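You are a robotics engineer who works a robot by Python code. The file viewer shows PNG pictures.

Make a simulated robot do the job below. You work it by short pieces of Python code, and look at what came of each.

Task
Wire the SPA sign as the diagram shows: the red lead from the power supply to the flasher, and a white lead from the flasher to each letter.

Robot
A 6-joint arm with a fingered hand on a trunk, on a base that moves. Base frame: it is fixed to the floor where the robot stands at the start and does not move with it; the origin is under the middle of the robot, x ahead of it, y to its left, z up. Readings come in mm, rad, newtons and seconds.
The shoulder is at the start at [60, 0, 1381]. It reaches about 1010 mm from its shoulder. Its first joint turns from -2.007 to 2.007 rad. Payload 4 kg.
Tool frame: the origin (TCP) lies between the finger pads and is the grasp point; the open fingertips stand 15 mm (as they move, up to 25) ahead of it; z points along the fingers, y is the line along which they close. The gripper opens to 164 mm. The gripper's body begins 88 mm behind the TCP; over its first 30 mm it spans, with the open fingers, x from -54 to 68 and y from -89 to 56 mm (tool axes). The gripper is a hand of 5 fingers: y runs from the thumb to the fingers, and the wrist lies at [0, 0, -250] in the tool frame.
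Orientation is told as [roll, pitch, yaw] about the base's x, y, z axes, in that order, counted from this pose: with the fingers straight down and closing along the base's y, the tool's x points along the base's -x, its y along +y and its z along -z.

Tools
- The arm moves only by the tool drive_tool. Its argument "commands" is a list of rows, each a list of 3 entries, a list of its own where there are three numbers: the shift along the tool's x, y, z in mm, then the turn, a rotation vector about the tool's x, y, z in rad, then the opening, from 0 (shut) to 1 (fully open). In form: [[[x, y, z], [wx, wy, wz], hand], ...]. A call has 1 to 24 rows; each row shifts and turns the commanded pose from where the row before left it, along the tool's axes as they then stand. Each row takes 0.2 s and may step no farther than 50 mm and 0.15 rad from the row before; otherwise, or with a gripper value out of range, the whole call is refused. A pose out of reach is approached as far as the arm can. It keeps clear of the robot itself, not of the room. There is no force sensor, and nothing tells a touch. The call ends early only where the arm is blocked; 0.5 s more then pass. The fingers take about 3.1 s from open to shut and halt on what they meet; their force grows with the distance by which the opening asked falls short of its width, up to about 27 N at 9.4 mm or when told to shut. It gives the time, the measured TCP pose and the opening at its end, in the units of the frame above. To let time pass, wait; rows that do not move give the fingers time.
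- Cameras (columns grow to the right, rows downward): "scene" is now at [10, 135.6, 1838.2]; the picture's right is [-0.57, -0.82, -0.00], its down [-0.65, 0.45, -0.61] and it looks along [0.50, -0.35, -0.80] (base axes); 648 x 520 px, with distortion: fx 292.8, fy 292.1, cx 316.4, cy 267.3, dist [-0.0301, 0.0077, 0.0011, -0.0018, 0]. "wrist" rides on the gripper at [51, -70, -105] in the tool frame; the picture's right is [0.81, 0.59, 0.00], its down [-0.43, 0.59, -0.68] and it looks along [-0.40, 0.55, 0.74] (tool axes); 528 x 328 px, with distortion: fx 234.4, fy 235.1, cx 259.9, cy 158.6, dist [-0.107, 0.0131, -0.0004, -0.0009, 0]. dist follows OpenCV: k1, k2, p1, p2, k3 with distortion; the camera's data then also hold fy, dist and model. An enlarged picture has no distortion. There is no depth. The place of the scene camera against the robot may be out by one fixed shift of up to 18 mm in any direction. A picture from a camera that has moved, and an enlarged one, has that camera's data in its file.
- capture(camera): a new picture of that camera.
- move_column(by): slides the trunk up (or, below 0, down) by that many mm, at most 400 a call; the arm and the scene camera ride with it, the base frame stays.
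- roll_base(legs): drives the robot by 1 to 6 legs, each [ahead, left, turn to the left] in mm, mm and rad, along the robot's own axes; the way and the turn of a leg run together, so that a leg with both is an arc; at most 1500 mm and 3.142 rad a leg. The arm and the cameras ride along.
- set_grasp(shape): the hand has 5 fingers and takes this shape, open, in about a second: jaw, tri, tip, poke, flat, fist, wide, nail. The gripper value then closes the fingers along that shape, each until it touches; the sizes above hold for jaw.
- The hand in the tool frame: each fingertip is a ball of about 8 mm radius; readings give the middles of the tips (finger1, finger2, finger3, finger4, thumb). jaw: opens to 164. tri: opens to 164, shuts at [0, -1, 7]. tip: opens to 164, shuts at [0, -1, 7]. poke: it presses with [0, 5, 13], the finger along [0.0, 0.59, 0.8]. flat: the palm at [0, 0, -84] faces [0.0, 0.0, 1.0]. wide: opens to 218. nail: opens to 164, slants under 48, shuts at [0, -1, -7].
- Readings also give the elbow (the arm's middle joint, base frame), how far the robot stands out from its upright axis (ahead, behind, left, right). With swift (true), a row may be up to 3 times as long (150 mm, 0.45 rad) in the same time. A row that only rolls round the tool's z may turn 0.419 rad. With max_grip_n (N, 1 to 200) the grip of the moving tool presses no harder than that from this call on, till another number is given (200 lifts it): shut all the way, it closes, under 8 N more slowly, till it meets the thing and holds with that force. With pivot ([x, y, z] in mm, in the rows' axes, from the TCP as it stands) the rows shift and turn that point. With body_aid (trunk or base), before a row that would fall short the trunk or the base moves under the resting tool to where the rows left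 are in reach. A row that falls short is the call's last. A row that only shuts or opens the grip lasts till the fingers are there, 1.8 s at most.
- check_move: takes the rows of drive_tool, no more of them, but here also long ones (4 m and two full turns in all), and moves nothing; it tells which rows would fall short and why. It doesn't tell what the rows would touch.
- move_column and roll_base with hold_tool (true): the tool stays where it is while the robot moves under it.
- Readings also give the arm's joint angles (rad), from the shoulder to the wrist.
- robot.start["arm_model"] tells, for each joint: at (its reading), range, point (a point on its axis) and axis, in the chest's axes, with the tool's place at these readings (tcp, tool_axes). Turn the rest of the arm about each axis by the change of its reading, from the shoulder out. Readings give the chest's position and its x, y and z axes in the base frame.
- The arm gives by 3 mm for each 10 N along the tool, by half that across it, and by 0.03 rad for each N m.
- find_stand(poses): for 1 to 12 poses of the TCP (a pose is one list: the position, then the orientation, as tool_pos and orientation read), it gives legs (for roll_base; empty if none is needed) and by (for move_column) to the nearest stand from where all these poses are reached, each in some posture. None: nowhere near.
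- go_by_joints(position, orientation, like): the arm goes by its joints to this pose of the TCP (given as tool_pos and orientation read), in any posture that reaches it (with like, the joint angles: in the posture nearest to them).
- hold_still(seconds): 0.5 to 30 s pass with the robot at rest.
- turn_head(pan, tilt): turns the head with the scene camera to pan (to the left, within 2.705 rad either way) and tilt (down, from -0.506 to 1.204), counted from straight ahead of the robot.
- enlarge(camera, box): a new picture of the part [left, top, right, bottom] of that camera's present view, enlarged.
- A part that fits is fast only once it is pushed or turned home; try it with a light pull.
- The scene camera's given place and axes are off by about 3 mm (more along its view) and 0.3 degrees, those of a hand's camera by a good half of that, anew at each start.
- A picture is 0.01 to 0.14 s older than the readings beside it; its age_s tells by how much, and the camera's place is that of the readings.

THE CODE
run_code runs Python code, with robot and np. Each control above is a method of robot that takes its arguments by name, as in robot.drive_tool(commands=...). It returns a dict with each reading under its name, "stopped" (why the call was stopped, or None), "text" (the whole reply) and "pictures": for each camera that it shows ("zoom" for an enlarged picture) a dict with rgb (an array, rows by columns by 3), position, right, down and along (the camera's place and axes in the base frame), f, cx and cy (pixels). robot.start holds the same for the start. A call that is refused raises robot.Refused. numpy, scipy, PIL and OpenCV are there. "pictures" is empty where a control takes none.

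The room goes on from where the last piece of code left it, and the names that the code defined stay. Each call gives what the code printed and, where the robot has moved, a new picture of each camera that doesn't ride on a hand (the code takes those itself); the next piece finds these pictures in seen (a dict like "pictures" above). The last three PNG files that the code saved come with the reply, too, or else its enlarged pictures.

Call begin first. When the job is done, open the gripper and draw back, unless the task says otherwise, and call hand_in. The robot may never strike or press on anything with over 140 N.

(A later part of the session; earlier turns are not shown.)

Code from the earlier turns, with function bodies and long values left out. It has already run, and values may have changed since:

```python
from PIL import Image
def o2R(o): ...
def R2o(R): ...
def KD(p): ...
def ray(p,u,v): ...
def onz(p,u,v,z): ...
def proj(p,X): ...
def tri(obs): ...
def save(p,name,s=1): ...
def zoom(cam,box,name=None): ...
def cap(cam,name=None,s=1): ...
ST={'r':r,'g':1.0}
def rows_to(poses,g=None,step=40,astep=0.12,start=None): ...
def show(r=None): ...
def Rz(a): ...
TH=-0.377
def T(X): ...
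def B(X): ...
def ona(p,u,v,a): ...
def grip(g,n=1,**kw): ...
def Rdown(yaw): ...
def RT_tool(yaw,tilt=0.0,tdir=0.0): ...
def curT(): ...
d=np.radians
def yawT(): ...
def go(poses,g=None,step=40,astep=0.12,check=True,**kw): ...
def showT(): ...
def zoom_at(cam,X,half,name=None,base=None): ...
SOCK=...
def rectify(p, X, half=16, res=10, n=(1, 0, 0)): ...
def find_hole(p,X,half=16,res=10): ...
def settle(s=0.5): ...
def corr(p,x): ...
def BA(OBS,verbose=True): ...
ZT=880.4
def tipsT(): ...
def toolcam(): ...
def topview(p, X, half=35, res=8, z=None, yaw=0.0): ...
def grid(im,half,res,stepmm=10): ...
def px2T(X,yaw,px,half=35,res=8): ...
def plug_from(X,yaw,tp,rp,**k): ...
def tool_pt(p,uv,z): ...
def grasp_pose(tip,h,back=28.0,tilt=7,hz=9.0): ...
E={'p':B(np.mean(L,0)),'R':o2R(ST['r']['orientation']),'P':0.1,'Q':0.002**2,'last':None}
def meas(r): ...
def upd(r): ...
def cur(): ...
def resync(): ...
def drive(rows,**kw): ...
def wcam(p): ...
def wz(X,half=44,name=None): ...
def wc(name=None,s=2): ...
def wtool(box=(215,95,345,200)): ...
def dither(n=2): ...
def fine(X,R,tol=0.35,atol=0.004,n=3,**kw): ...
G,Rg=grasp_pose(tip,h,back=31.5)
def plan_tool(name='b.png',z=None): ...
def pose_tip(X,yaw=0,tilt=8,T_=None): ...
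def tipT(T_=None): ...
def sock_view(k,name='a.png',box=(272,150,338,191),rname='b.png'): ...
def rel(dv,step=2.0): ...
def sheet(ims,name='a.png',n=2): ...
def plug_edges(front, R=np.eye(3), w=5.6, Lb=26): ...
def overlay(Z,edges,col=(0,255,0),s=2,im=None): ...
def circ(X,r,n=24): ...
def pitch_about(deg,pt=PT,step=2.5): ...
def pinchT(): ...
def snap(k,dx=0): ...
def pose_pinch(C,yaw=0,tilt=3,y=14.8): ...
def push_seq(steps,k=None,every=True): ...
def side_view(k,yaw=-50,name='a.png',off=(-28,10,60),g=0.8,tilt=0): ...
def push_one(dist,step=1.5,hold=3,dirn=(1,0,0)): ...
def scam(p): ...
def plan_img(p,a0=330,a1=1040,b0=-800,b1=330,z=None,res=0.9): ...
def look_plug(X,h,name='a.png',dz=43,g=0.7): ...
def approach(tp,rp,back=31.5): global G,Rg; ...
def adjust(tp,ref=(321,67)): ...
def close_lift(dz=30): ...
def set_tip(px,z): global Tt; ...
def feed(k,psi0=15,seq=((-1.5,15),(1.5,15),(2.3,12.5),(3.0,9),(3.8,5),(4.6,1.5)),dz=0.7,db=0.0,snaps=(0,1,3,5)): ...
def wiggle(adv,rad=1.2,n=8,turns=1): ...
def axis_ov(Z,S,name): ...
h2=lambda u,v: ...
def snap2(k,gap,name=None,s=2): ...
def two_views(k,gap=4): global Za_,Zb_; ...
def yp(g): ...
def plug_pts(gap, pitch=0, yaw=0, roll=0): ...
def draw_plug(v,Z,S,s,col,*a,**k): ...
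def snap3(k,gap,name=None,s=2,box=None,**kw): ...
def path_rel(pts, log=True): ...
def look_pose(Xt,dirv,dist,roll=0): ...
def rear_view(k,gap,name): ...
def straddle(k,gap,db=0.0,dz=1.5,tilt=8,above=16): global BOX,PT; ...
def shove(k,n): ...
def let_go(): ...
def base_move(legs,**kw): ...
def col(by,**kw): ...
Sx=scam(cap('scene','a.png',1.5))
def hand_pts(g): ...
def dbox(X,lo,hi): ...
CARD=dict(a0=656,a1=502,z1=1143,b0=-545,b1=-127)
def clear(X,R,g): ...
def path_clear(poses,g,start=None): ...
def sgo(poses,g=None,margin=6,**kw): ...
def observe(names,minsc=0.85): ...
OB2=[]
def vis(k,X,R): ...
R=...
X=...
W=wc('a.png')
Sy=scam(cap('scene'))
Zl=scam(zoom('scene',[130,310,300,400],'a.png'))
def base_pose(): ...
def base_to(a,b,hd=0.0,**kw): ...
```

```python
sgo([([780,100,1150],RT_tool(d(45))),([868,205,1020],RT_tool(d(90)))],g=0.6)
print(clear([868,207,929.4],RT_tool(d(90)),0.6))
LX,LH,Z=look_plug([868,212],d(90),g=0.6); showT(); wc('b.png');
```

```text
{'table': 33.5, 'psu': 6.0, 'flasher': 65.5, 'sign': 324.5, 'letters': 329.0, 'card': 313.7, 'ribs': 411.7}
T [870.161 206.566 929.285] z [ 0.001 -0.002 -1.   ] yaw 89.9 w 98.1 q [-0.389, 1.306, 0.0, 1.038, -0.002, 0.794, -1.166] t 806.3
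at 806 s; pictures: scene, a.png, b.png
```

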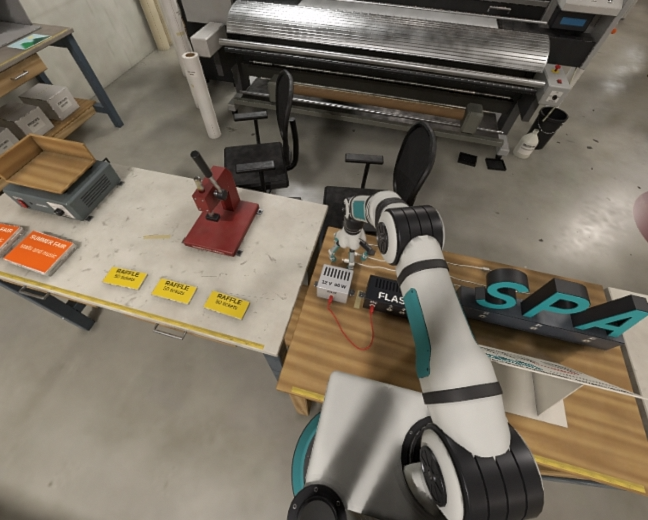

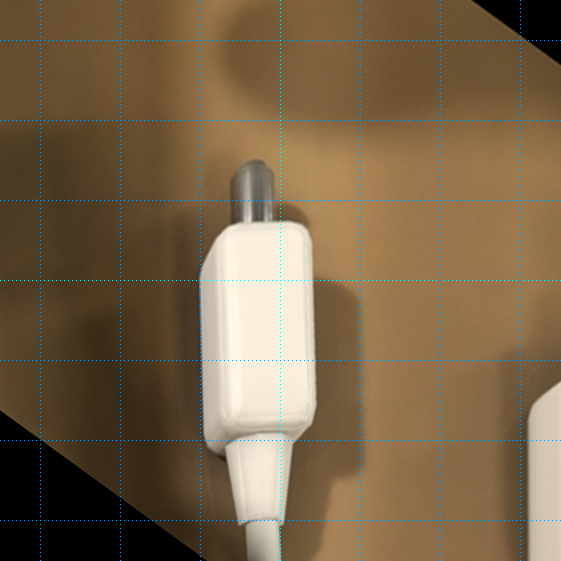

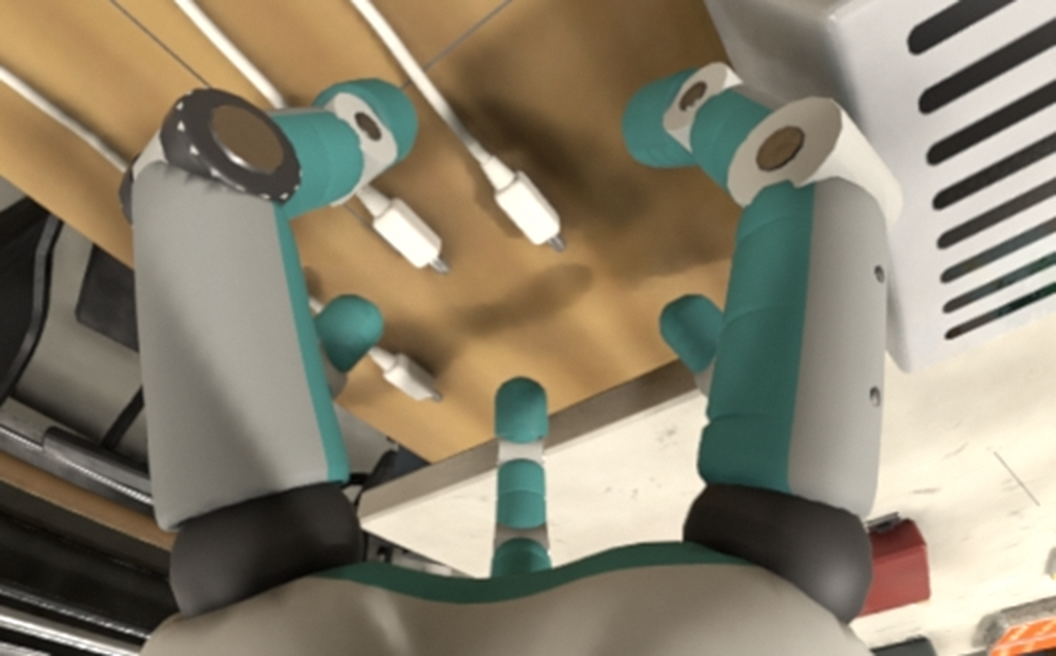

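```python
def approach(tp,rp,back=31.5,g=0.26):
    global G,Rg
    tip,h=plug_from(LX,LH,tp,rp)
    G,Rg=grasp_pose(tip,h,back=back); print(clear(G,Rg,g))
    grip(g,2)
    go([(G+[0,0,22],Rg)],g=g); settle(); dither(2); fine(G+[0,0,22],Rg)
    go([(G+[0,0,4],Rg)],step=8); settle(); fine(G+[0,0,4],Rg); go([(G,Rg)]); settle(); showT(); print(G,E['inn'])
    return plan_tool('a.png')
Z=approach((253,159),(261,524))
```

```text
tip [864.625 227.125 886.4  ] heading 91.3 len 45.6
{'table': -0.0, 'psu': 15.4, 'flasher': 45.4, 'sign': 303.1, 'letters': 312.5, 'card': 293.3, 'ribs': 398.4}
T [865.656 176.937 898.717] z [ 0.001 -0.122 -0.993] yaw 91.3 w 43.0 q [-0.391, 1.377, 0.0, 0.99, -0.152, 0.827, -1.082] t 818.5
[865.716 177.334 898.7  ] [-0.143 -0.619  0.581]
at 818 s; pictures: scene, a.png
```

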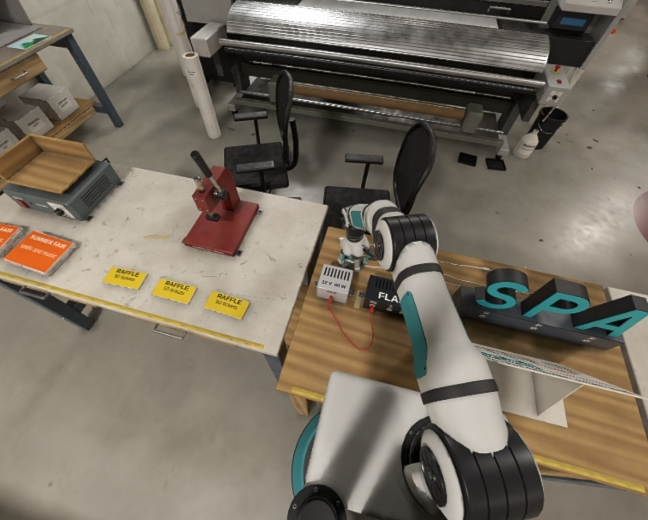

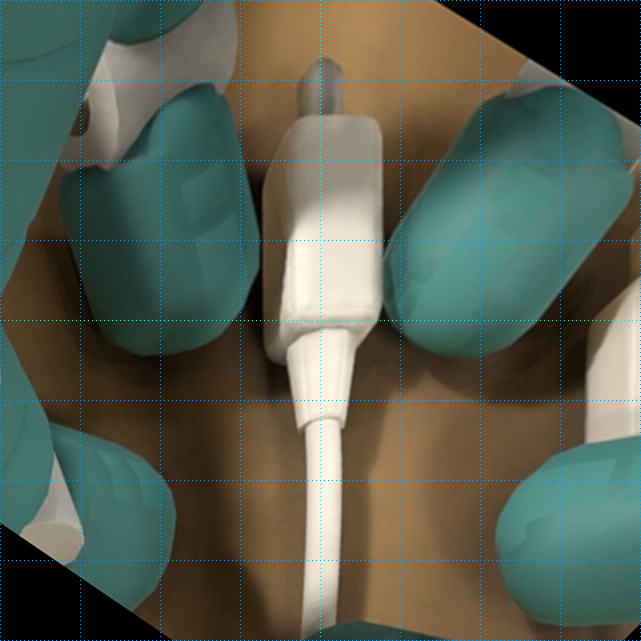

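```python
adjust((323,57),ref=(321,74))
ZL=close_lift()
```

```text
[[17.5, -6.3, 7.1], [11.9, 16.8, 7.0], [-11.5, 16.9, 7.0], [-17.7, -6.4, 6.8], [0.2, -20.4, 6.6]]
T [866.284 180.329 928.768] z [-0.    -0.122 -0.993] yaw 91.2 w 23.3 q [-0.394, 1.309, 0.0, 1.044, -0.15, 0.845, -1.08] t 823.9
[[17.5, -6.3, 7.1], [12.1, 16.3, 5.8], [-12.2, 15.7, 7.0], [-17.7, -6.4, 6.8], [0.2, -20.4, 6.6]]
at 824 s; pictures: scene, a.png, b.png, c.png
```

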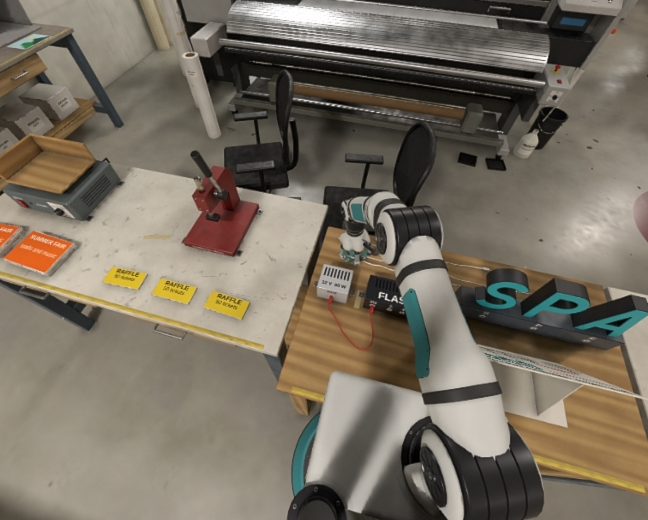

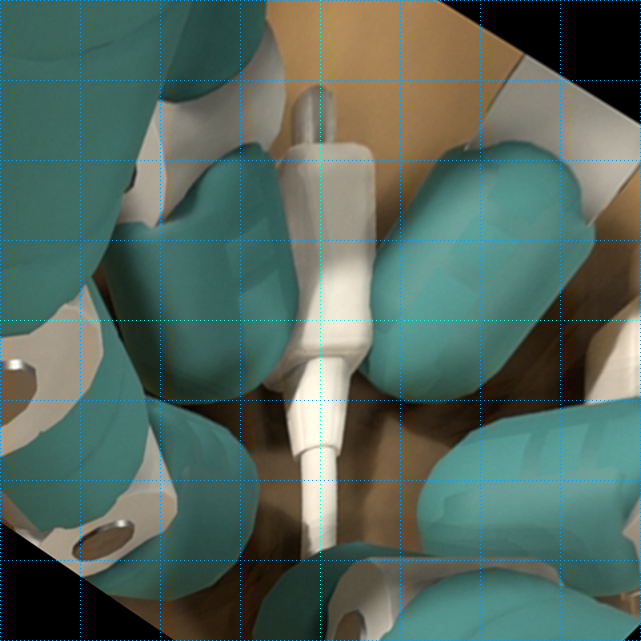

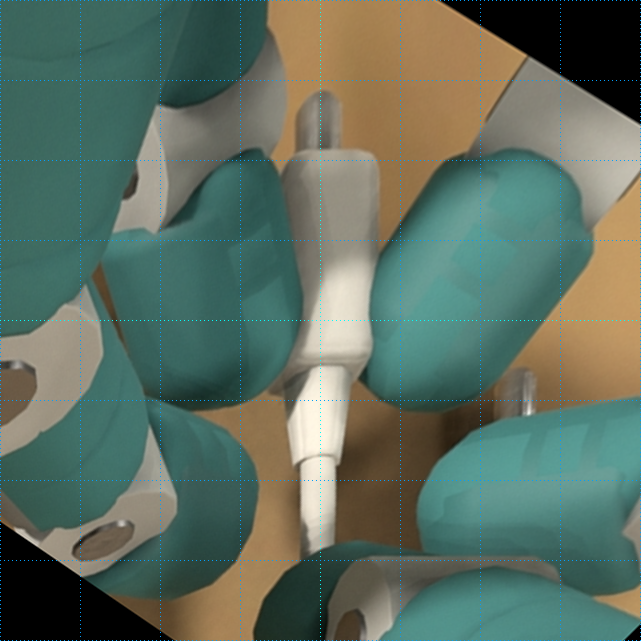

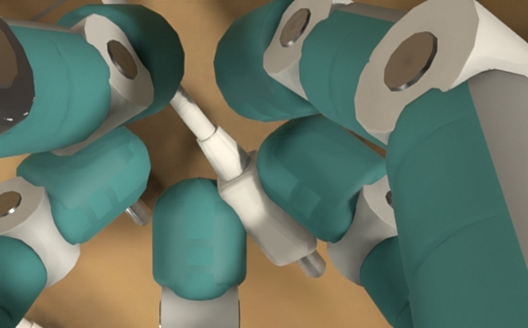

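```python
set_tip((320,94),ZL)
def hp(X,yaw,tilt): return (np.array(X,float),RT_tool(d(yaw),d(tilt),d(yaw)))
go([hp([868,185,1020],80,15),hp([868,175,1150],60,35),hp([868,160,1300],35,55)],step=20,astep=0.06); settle(); showT()
save(wtool(),'b.png')
r=robot.turn_head(pan=0.0,tilt=0.8)
Sx=scam(cap('scene','a.png',1.5))
```

```text
Tt [ 0.001 47.737  6.805]
T [ 865.79   160.987 1298.893] z [ 0.668  0.47  -0.577] yaw 35.5 w 23.3 q [-0.204, 0.309, 0.0, 2.058, 1.976, 0.351, -2.241] t 831.2
at 832 s; pictures: scene, b.png, a.png
```

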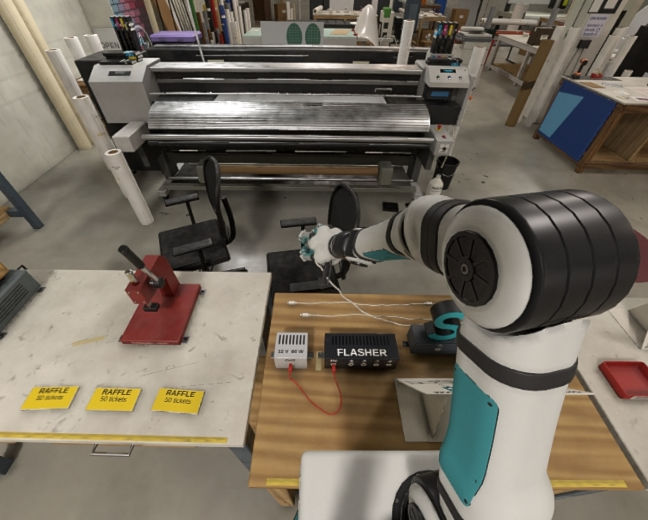

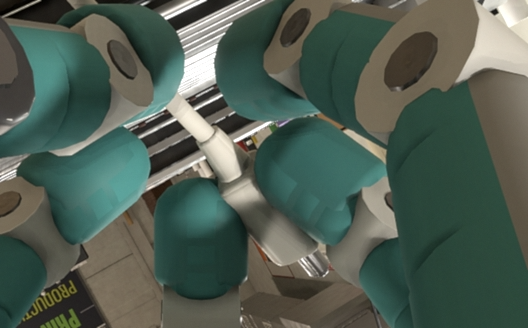

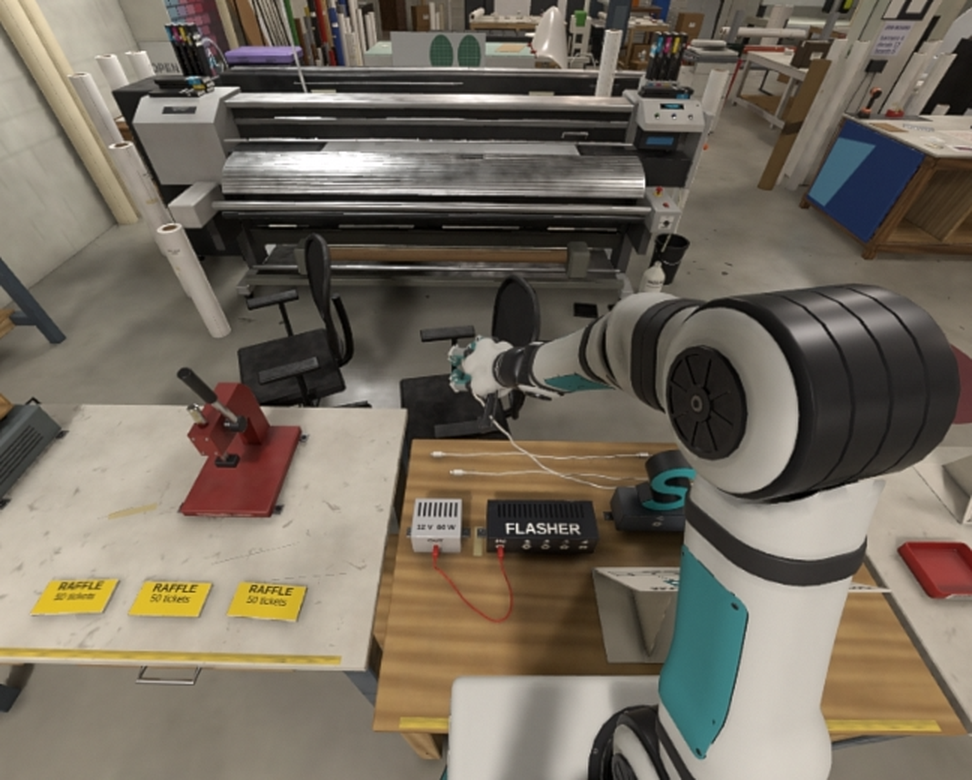

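```python
go([hp([868,150,1450],33,55),hp([860,120,1600],25,62)],step=20,astep=0.06); settle(); showT()
Sx=scam(cap('scene'))
Zs=scam(zoom('scene',[230,130,500,400],'a.png'))
```

```text
T [ 858.767  118.444 1599.131] z [ 0.803  0.372 -0.466] yaw 24.6 w 23.7 q [-0.182, -0.093, 0.0, 1.808, 0.555, 0.408, -0.628] t 837.1
at 837 s; pictures: scene, a.png
```

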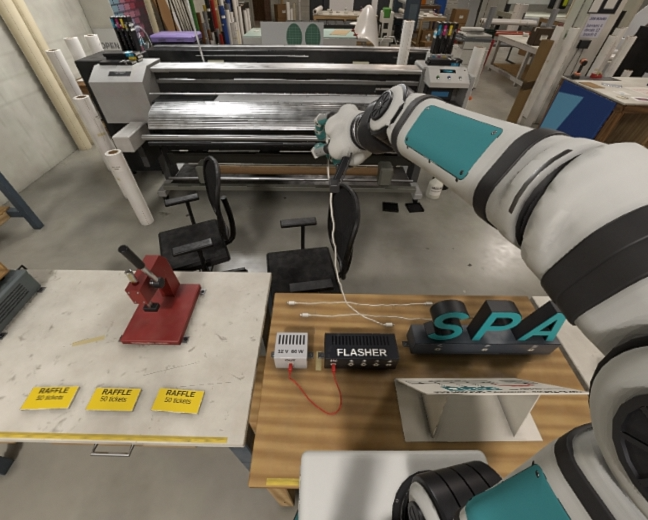

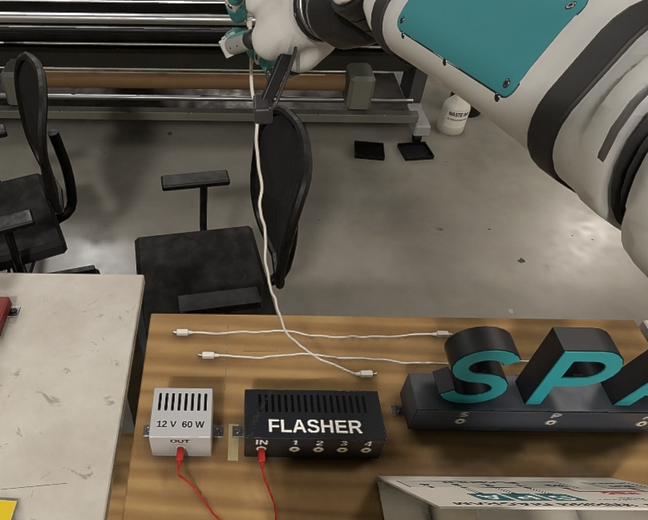

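```python
go([hp([860,60,1650],18,66)],step=15,astep=0.05)
col(75); showT()
go([hp([860,40,1810],12,75)],step=12,astep=0.05); settle(2); showT()
r=robot.turn_head(pan=0.0,tilt=0.7)
Sx=scam(cap('scene'))
Zs=scam(zoom('scene',[230,230,480,430],'a.png'))
```

```text
chest [ 194.823  -55.798 1451.8  ] None
T [ 860.249   61.285 1726.341] z [ 0.868  0.283 -0.408] yaw 19.1 w 23.8 q [-0.101, -0.15, 0.0, 1.763, 0.459, 0.424, -0.511] t 840.4
T [ 860.07    39.753 1811.847] z [ 0.947  0.195 -0.257] yaw 11.1 w 23.8 q [-0.108, -0.192, 0.0, 1.688, 0.236, 0.344, -0.241] t 845.1
at 848 s; pictures: scene, a.png
```

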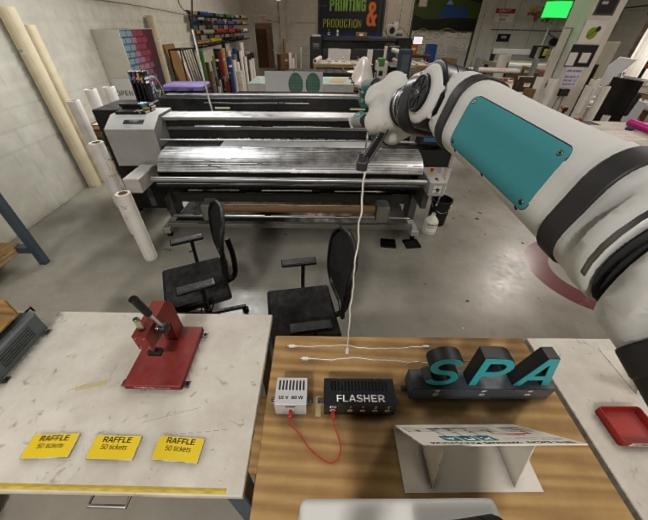

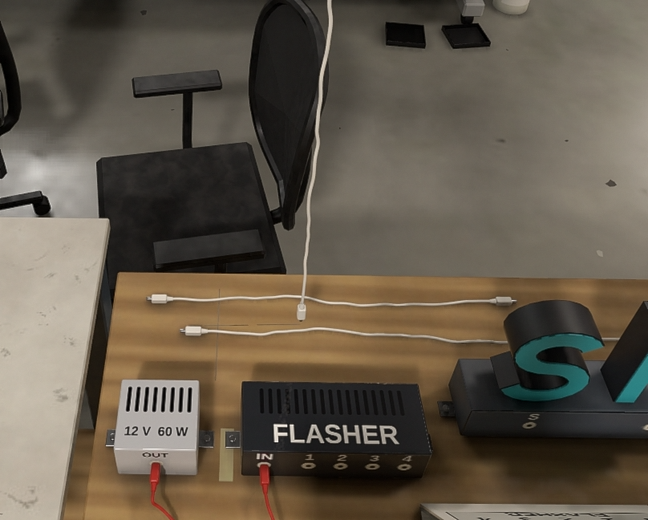

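```python
base_to(-60,-55); showT()
go([hp([590,160,1810],25,75)],step=12,astep=0.04)
base_to(-60,-220,hold_tool=True); showT()
go([hp([555,262,1790],42,72)],step=12,astep=0.04); settle(3); showT()
r=robot.turn_head(pan=0.45,tilt=0.8)
Sx=scam(cap('scene'))
save(wtool(),'b.png')
```

```text
stopped None chest [ -62.046  -54.359 1453.6  ] hd [-78.3, -27.6, -0.363]
T [ 601.67    39.972 1812.697] z [ 0.946  0.195 -0.257] yaw 11.0 w 23.8 q [-0.106, -0.194, 0.0, 1.689, 0.237, 0.344, -0.241] t 850.2
stopped None chest [ -59.46  -222.516 1453.2  ] hd [-139.9, -186.9, -0.36]
T [ 590.99   156.785 1809.   ] z [ 0.875  0.409 -0.257] yaw 24.6 w 23.1 q [-0.623, 0.068, 0.0, 1.424, -0.531, 0.393, 0.553] t 858.6
T [ 555.353  265.124 1789.031] z [ 0.71   0.633 -0.309] yaw 41.9 w 23.7 q [-0.696, 0.171, 0.0, 1.318, 0.047, 0.394, -0.049] t 864.7
at 867 s; pictures: scene, b.png
```

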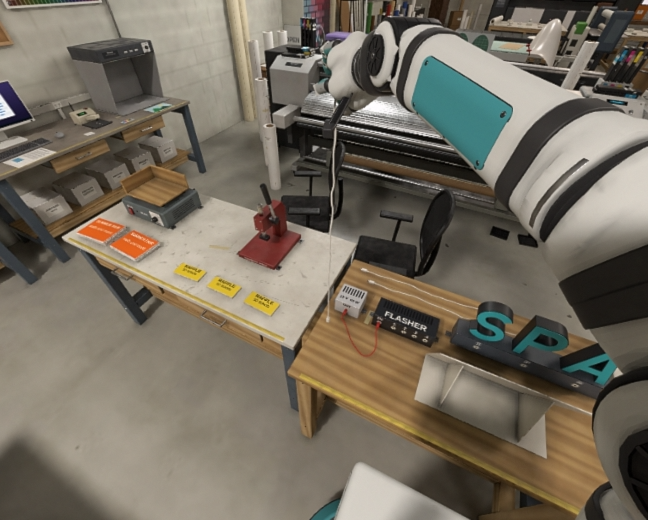

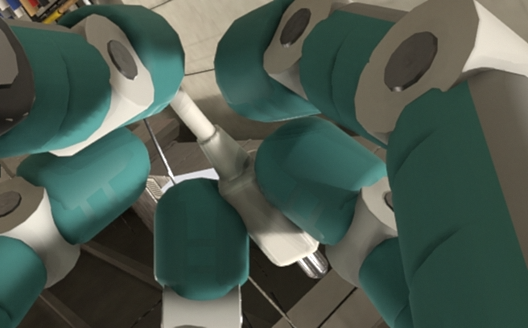

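```python
go([hp([560,250,1715],42,70)],step=10,astep=0.04); settle(2); showT()
Zs=scam(zoom('scene',[280,270,415,378],'a.png'))
print(proj(Zs,B([555,245,ZT])),proj(Zs,B([555,245,ZT+30])))
```

```text
T [ 558.881  248.662 1715.344] z [ 0.696  0.63  -0.344] yaw 42.2 w 23.7 q [-0.663, 0.14, 0.0, 1.511, 0.216, 0.276, -0.227] t 870.9
[[240.604 314.827]] [[241.877 295.976]]
at 871 s; pictures: scene, a.png
```

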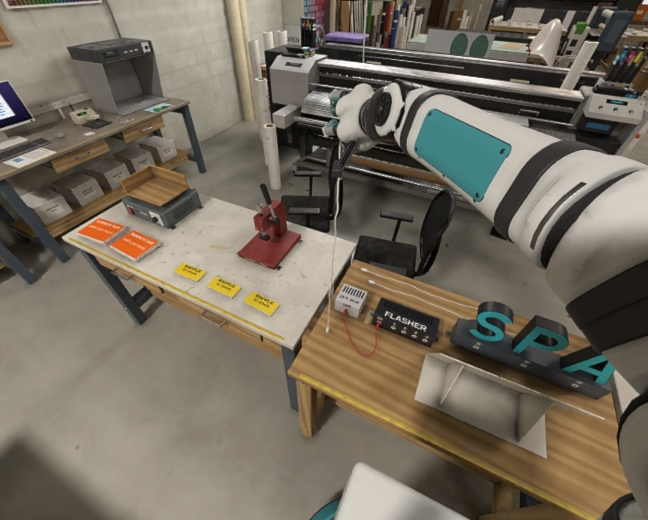

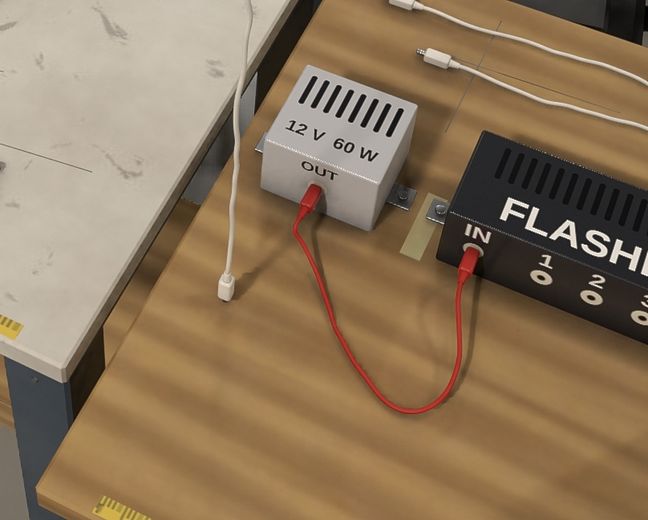

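```python
ps=[hp([480,240,1685],44,66),hp([420,220,1610],46,58),hp([410,130,1510],40,48)]
go(ps,step=12,astep=0.04); settle(1); showT()
r=robot.turn_head(pan=0.45,tilt=0.95)
Sx=scam(cap('scene'))
Zs=scam(zoom('scene',[260,230,460,390],'a.png'))
```

```text
T [ 410.167  129.137 1509.29 ] z [ 0.572  0.48  -0.666] yaw 39.9 w 23.1 q [-0.698, -0.199, 0.0, 2.19, -0.033, 0.307, 0.04] t 879.1
at 880 s; pictures: scene, a.png
```

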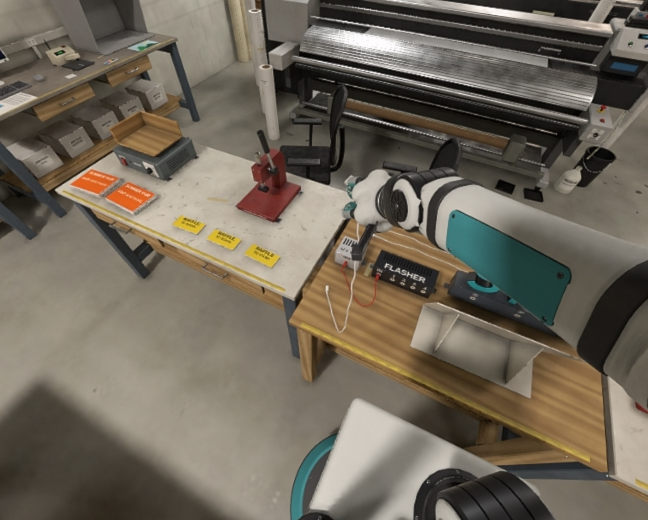

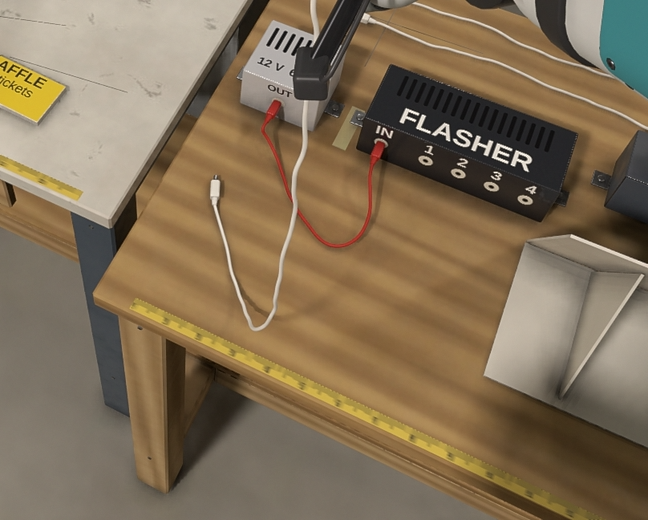

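```python
ps=[hp([425,10,1400],28,32),hp([435,-70,1300],20,20)]
go(ps,step=12,astep=0.04); settle(1); showT()
Zs=scam(zoom('scene',[270,230,470,390],'a.png'))
save(wtool(),'b.png')
```

```text
T [ 434.714  -69.426 1299.295] z [ 0.318  0.115 -0.941] yaw 20.0 w 23.8 q [-0.321, 0.082, 0.0, 2.297, 0.009, 0.417, -0.021] t 887.5
at 888 s; pictures: scene, a.png, b.png
```

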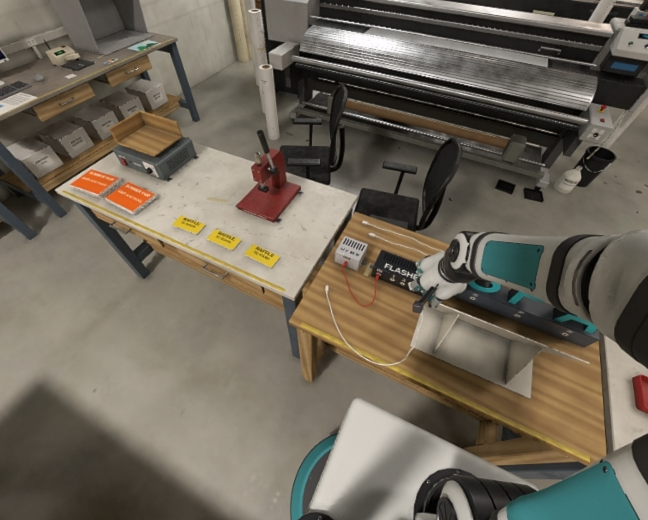

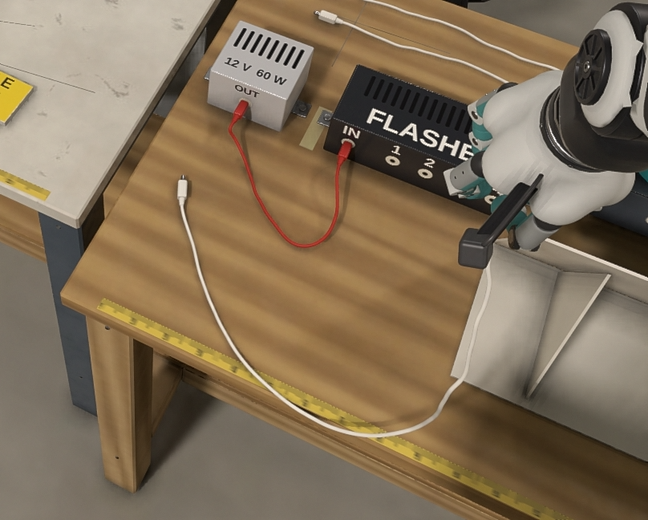

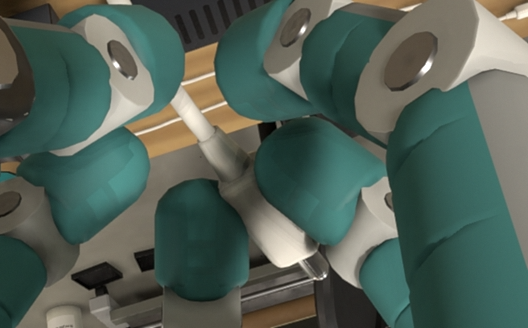

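```python
sgo([hp([540,-20,1270],18,12),hp([610,20,1170],15,8)],step=12,astep=0.04); settle(1); showT()
base_to(0,-60,hold_tool=True); showT()
r=robot.turn_head(pan=0.1,tilt=1.0)
Sx=scam(cap('scene'))
Image.fromarray(plan_img(Sx,300,760,-250,340,res=1.5)).save('a.png')
```

```text
T [ 611.465   21.427 1171.364] z [ 0.138  0.041 -0.99 ] yaw 15.1 w 23.6 q [-0.368, 0.845, 0.0, 1.445, -0.019, 0.705, 0.134] t 894.0
stopped None chest [  -1.041  -58.491 1452.3  ] hd [-26.0, -53.2, -0.357]
T [ 610.794   26.068 1171.898] z [ 0.138  0.041 -0.99 ] yaw 15.4 w 23.3 q [-0.119, 0.637, 0.0, 1.838, 0.047, 0.524, -0.168] t 899.8
at 901 s; pictures: scene, a.png
```

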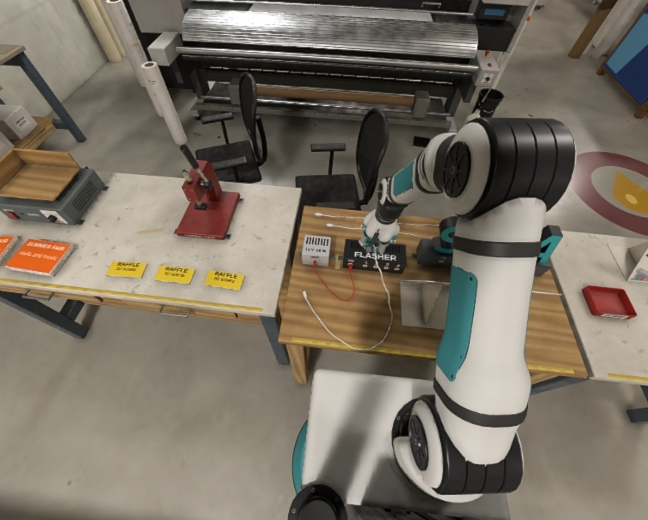

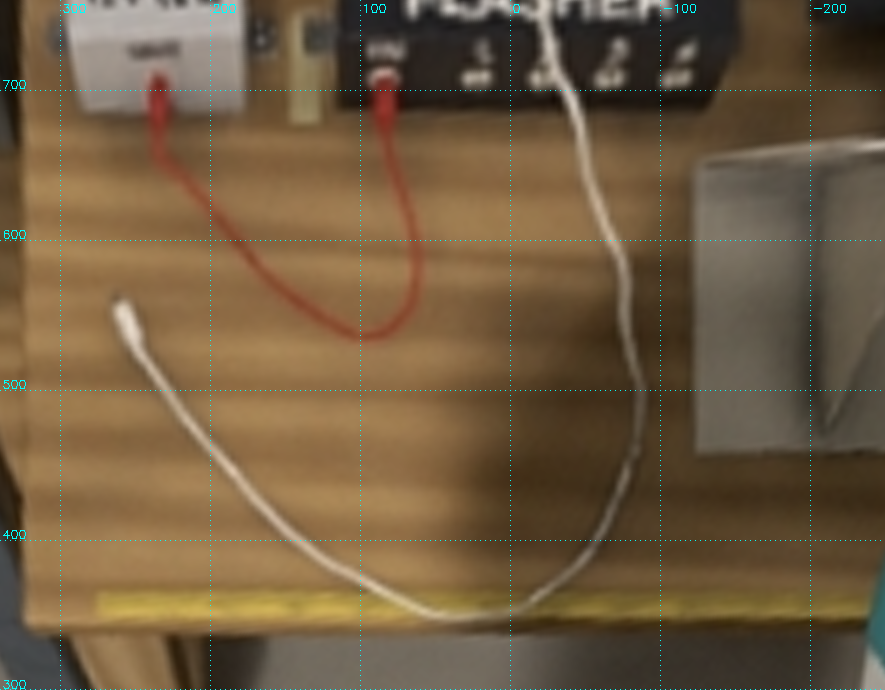

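```python
col(-170,hold_tool=True); dither(1)
SOCK['3']=np.array([688.2,-64.3,914.8]); SOCK['2']=np.array([687.9,-21.2,914.8]); SOCK['1']=np.array([687.6,21.9,914.8])
S=SOCK['3']; PT=np.array([0,15.7,7.])
print(clear(*pose_tip(S+[-9,0,0],0.5),0.14))
sgo([pose_tip([672,-40,1040],8,8),pose_tip([672,-62,935],0.5,8)],step=12,astep=0.04); settle()
X,R=pose_tip(S+[-9,0,0],0.5); go([(X,R)],step=8); settle(); dither(3); fine(X,R); showT()
Z,Y=sock_view('3',box=(268,152,348,202))
save(wtool(),'c.png')
```

```text
chest [  -2.586  -59.748 1282.9  ] None
{'table': 16.4, 'psu': 196.9, 'flasher': 13.3, 'sign': 129.4, 'letters': 144.2, 'card': 2.3, 'ribs': 96.5}
{'table': 36.6, 'psu': 198.8, 'flasher': 24.7, 'sign': 138.4, 'letters': 150.5, 'card': 5.9, 'ribs': 94.5}
Traceback (most recent call last):
  File "code109", line 6, in <module>
    sgo([pose_tip([672,-40,1040],8,8),pose_tip([672,-62,935],0.5,8)],step=12,astep=0.04); settle()
    ~~~^^^^^^^^^^^^^^^^^^^^^^^^^^^^^^^^^^^^^^^^^^^^^^^^^^^^^^^^^^^^^^^^^^^^^^^^^^^^^^^^^
  File "code92", line 41, in sgo
    if min(m.values())<margin: print(m); raise RuntimeError('too close')
                                         ^^^^^^^^^^^^^^^^^^^^^^^^^^^^^^^
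RuntimeError: too close
at 906 s; pictures: scene
```

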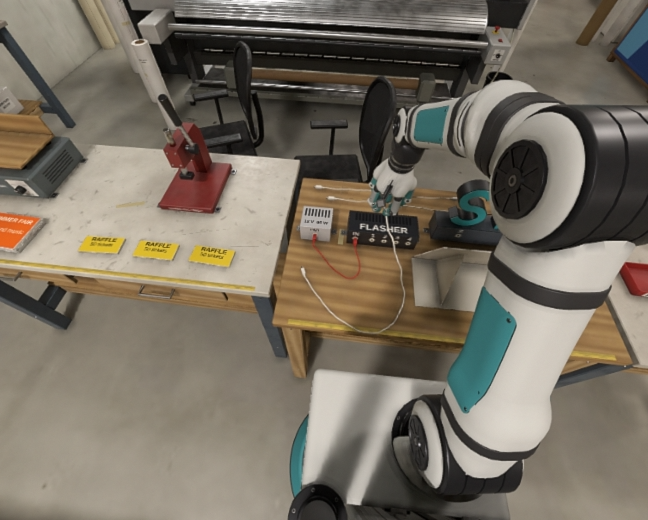

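```python
sgo([pose_tip([680,-40,1040],8,8),pose_tip([680,-52,935],0.5,8)],step=12,astep=0.04); settle()
X,R=pose_tip(S+[-7,0,0],0.5); sgo([(X,R)],step=6,margin=2); settle(); dither(3); fine(X,R); showT()
Z,Y=sock_view('3',box=(268,152,348,202))
save(wtool(),'c.png')
```

```text
T [632.741 -64.81  914.859] z [ 0.14   0.002 -0.99 ] yaw 0.5 w 23.7 q [0.035, 0.852, 0.0, 1.73, 0.009, 0.419, -0.031] t 916.2
hole [688.2 -64.  915.5] 0.51 tip [680.959 -64.395 914.79 ] inn [-0.002  0.549  0.054]
at 916 s; pictures: scene, a.png, b.png, c.png
```

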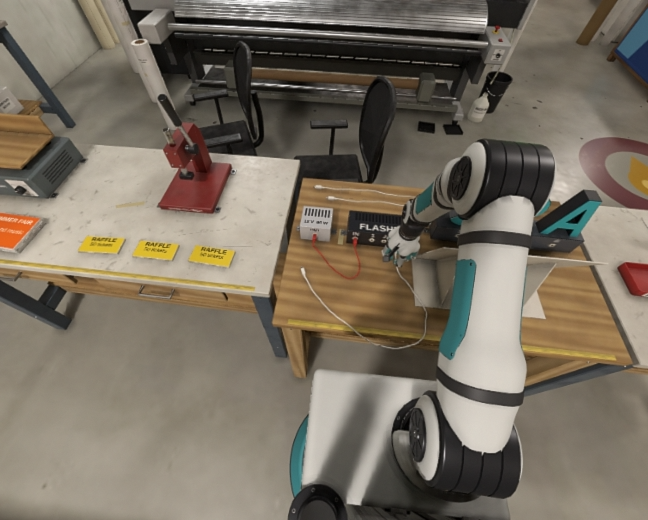

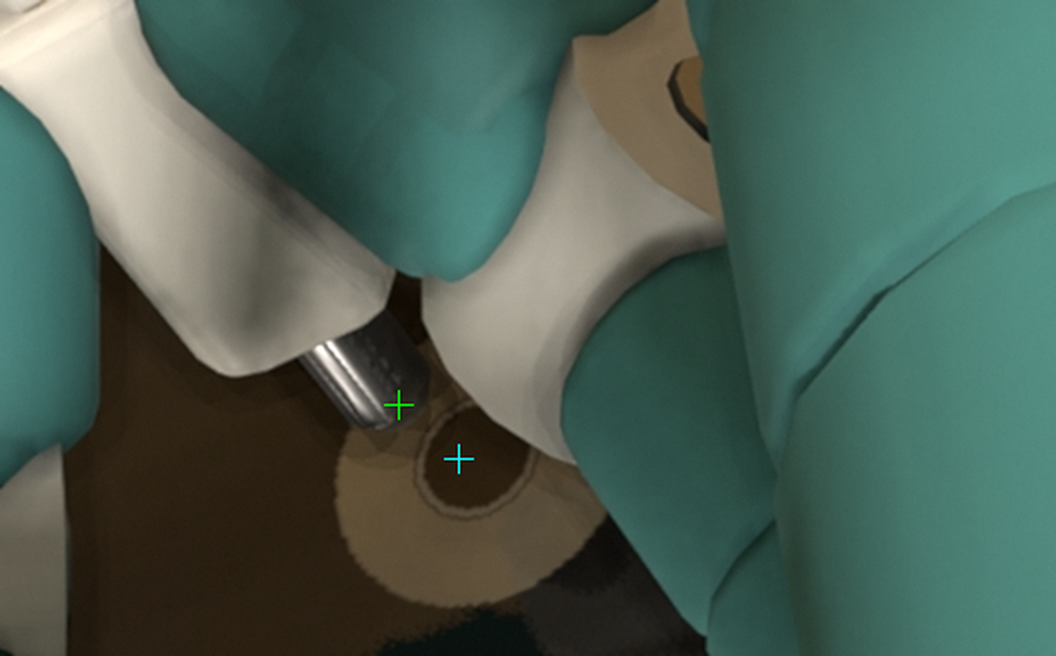

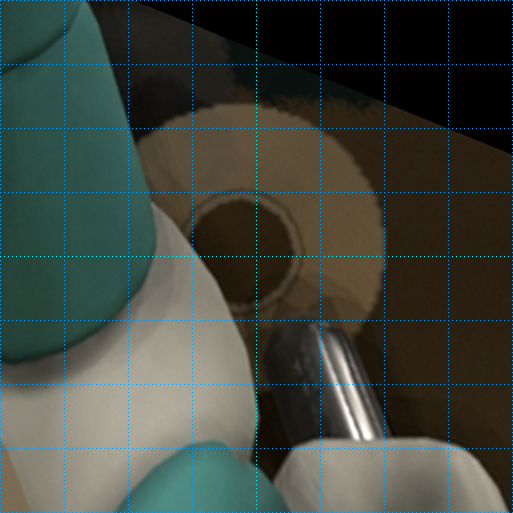

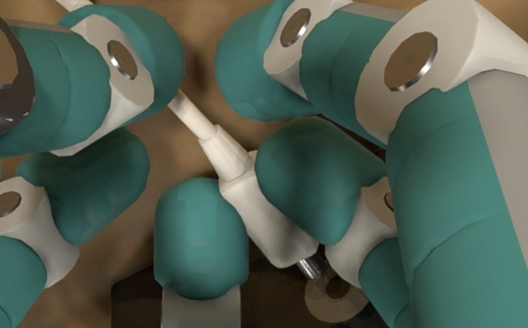

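```python
SOCK['3']=SOCK['3']+[0,0.9,0.3]
BOX=(250,130,344,188)
def snap(k,dx=0): return snap3(k,-dx,s=1)
ims=feed('3',dz=0.6); sheet(ims)
```

```text
pinch-sock [-33.308  -0.901  -4.114] inn [-0.355 -1.182 -0.152] [[10.6, 15.3, 7.5], [-11.4, 16.4, 6.6]]
pinch-sock [-30.203  -0.337  -3.933] inn [ 0.132  0.633 -0.492] [[12.3, 16.4, 7.2], [-11.1, 15.2, 7.0]]
pinch-sock [-29.238  -0.3    -0.68 ] inn [-1.183 -0.134  0.282] [[12.3, 16.4, 7.2], [-11.8, 16.1, 5.9]]
pinch-sock [-27.494   0.149   3.467] inn [-0.348  1.116  0.174] [[11.3, 15.8, 6.2], [-10.7, 14.9, 5.9]]
at 925 s; pictures: scene, a.png
```

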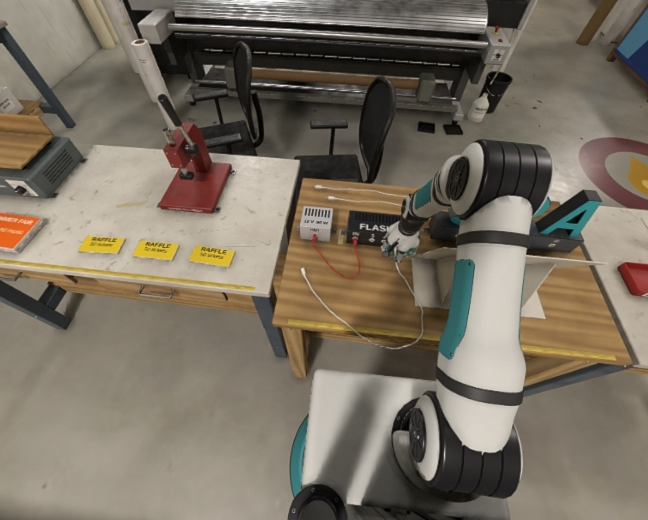

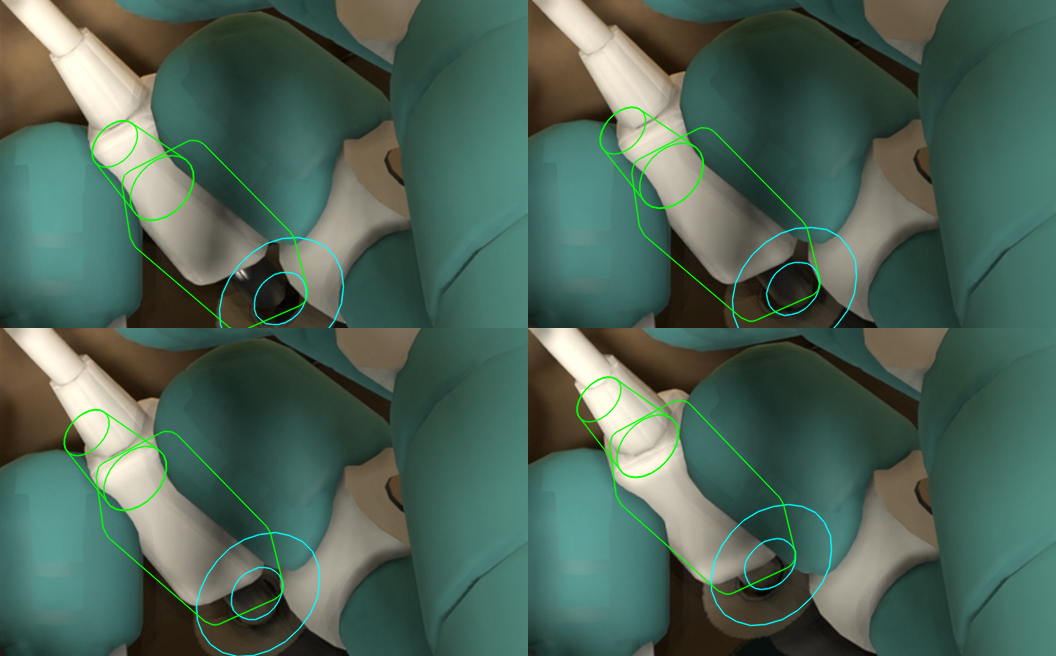

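```python
print(clear(*pose_pinch(S+[-27,0,3],0.5,15,15.7),0.14),clear(*pose_pinch(S+[-22,0,3],0.5,15,15.7),0.22))
BOX=(240,122,338,183)
pitch_about(7); ims=[snap3('3',5,s=1)]
for i,gap in enumerate([3.5,2,0]):
    rel([2.1,-0.4 if i==0 else 0,0]); ims.append(snap3('3',gap,s=1))
sheet(ims)
```

```text
{'table': 19.8, 'psu': 193.9, 'flasher': 6.7, 'sign': 126.1, 'letters': 143.3, 'card': 5.1, 'ribs': 98.5} {'table': 18.1, 'psu': 187.6, 'flasher': -3.3, 'sign': 118.1, 'letters': 135.1, 'card': 1.5, 'ribs': 101.5}
pinch-sock [-27.928  -0.286   3.022] inn [-0.643 -0.637 -0.624] [[11.3, 15.9, 6.7], [-11.7, 16.1, 7.5]]
pinch-sock [-26.658  -0.37    2.899] inn [-1.737  0.699 -0.322] [[12.1, 14.7, 6.2], [-10.6, 15.3, 7.3]]
pinch-sock [-24.63   -0.505   2.609] inn [-0.344 -0.648 -1.362] [[11.7, 15.3, 7.1], [-10.1, 14.6, 7.6]]
pinch-sock [-23.3    -0.755   2.668] inn [-1.641 -0.462  0.17 ] [[10.3, 15.6, 6.0], [-11.2, 15.8, 6.0]]
at 931 s; pictures: scene, a.png
```

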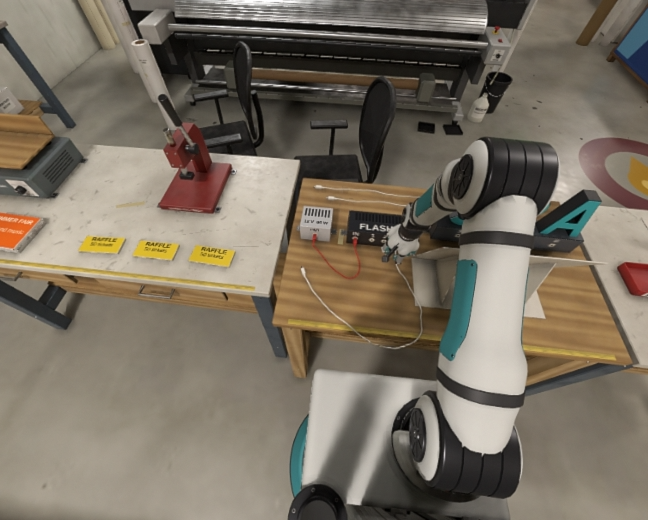

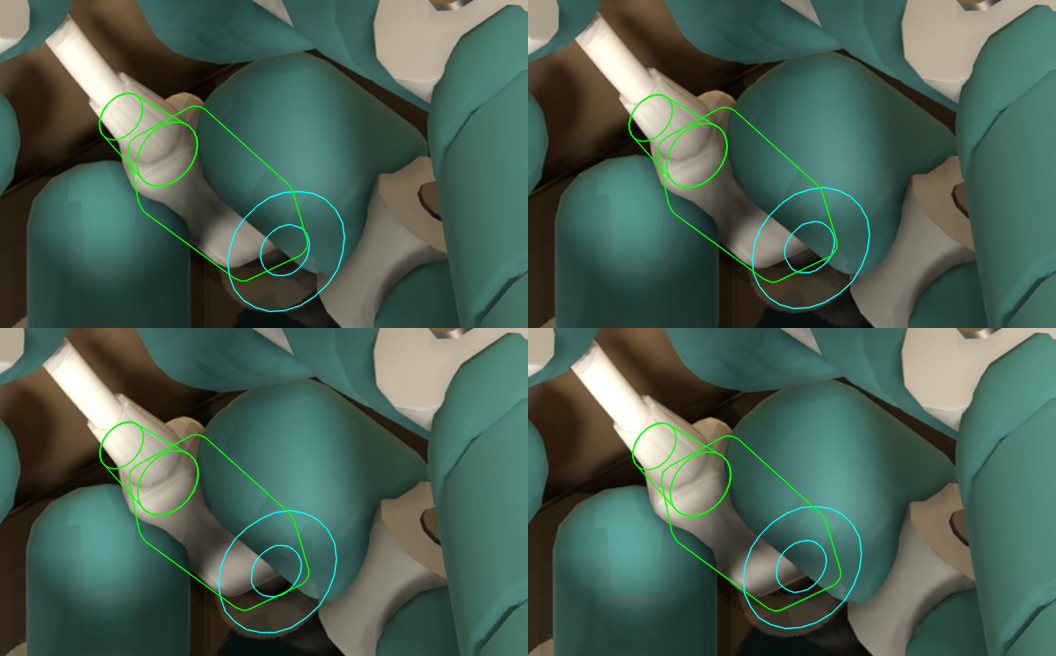

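```python
rel([2,0,0]); ims=[snap3('3',0,s=1)]
rel([-1.5,0,0]); grip(0.21,3); settle(); ims.append(snap3('3',0,s=1))
sheet(ims)
```

```text
pinch-sock [-21.76   -0.607   2.803] inn [-0.902  0.377  0.351] [[10.3, 15.6, 6.0], [-12.0, 14.4, 7.4]]
pinch-sock [-23.705  -0.262   2.346] inn [-0.791 -0.135  0.664] [[12.8, 20.9, 6.4], [-12.4, 20.8, 7.9]]
at 935 s; pictures: scene, a.png
```

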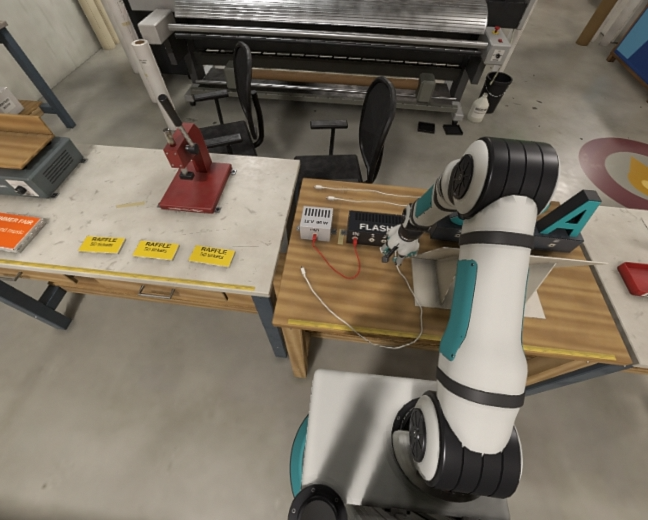

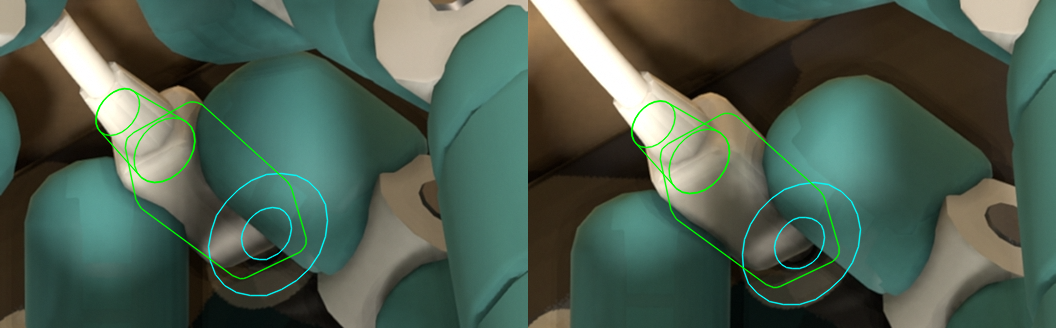

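```python
for t in (8,5,3): print(t,clear(*pose_pinch(S+[-38.3,0,1.5],0.5,t,yp(0.115)),0.2))
def straddle(k,gap,db=0.0,dz=1.5,tilt=8,above=16):
    global PT,BOX
    S=SOCK[k]; BOX=(244,128,348,193); PT=np.array([0,yp(0.115),7.])
    X,R=pose_pinch(S+[-34.5-gap,db,dz],yaw=0.5,tilt=tilt,y=PT[1])
    if above:
        go([(X+[0,0,above],R)],step=8); settle(); dither(3); fine(X+[0,0,above],R)
    go([(X,R)],step=3,astep=0.03); settle(); fine(X,R); ims=[snap3(k,gap,s=1)]
    grip(0.115,3); settle(); ims.append(snap3(k,gap,s=1))
    rel([1.5,0,0]); grip(0.09,3); PT=np.array([0,yp(0.09),7.]); settle()
    rel([1.5,0,0]); ims.append(snap3(k,gap,s=1))
    return ims
ims=straddle('3',3.8,tilt=4,above=0,dz=1.2); sheet(ims)
```

```text
8 {'table': 22.0, 'psu': 192.1, 'flasher': 7.2, 'sign': 123.7, 'letters': 141.2, 'card': 1.1, 'ribs': 99.1}
5 {'table': 24.0, 'psu': 191.4, 'flasher': 4.9, 'sign': 122.0, 'letters': 139.1, 'card': 1.5, 'ribs': 102.0}
3 {'table': 25.4, 'psu': 190.9, 'flasher': 3.4, 'sign': 121.0, 'letters': 137.2, 'card': 2.2, 'ribs': 104.1}
pinch-sock [-38.3   0.    1.2] inn [0.602 0.633 0.724] [[15.0, 19.7, 5.7], [-14.8, 20.0, 6.7]]
pinch-sock [-38.028   0.275   1.646] inn [0.7   0.557 0.783] [[10.7, 14.0, 5.7], [-10.9, 14.5, 6.8]]
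pinch-sock [-36.839   0.006   1.523] inn [-0.052 -0.003  0.052] [[9.4, 11.6, 7.2], [-10.4, 11.7, 7.5]]
at 947 s; pictures: scene, a.png
```

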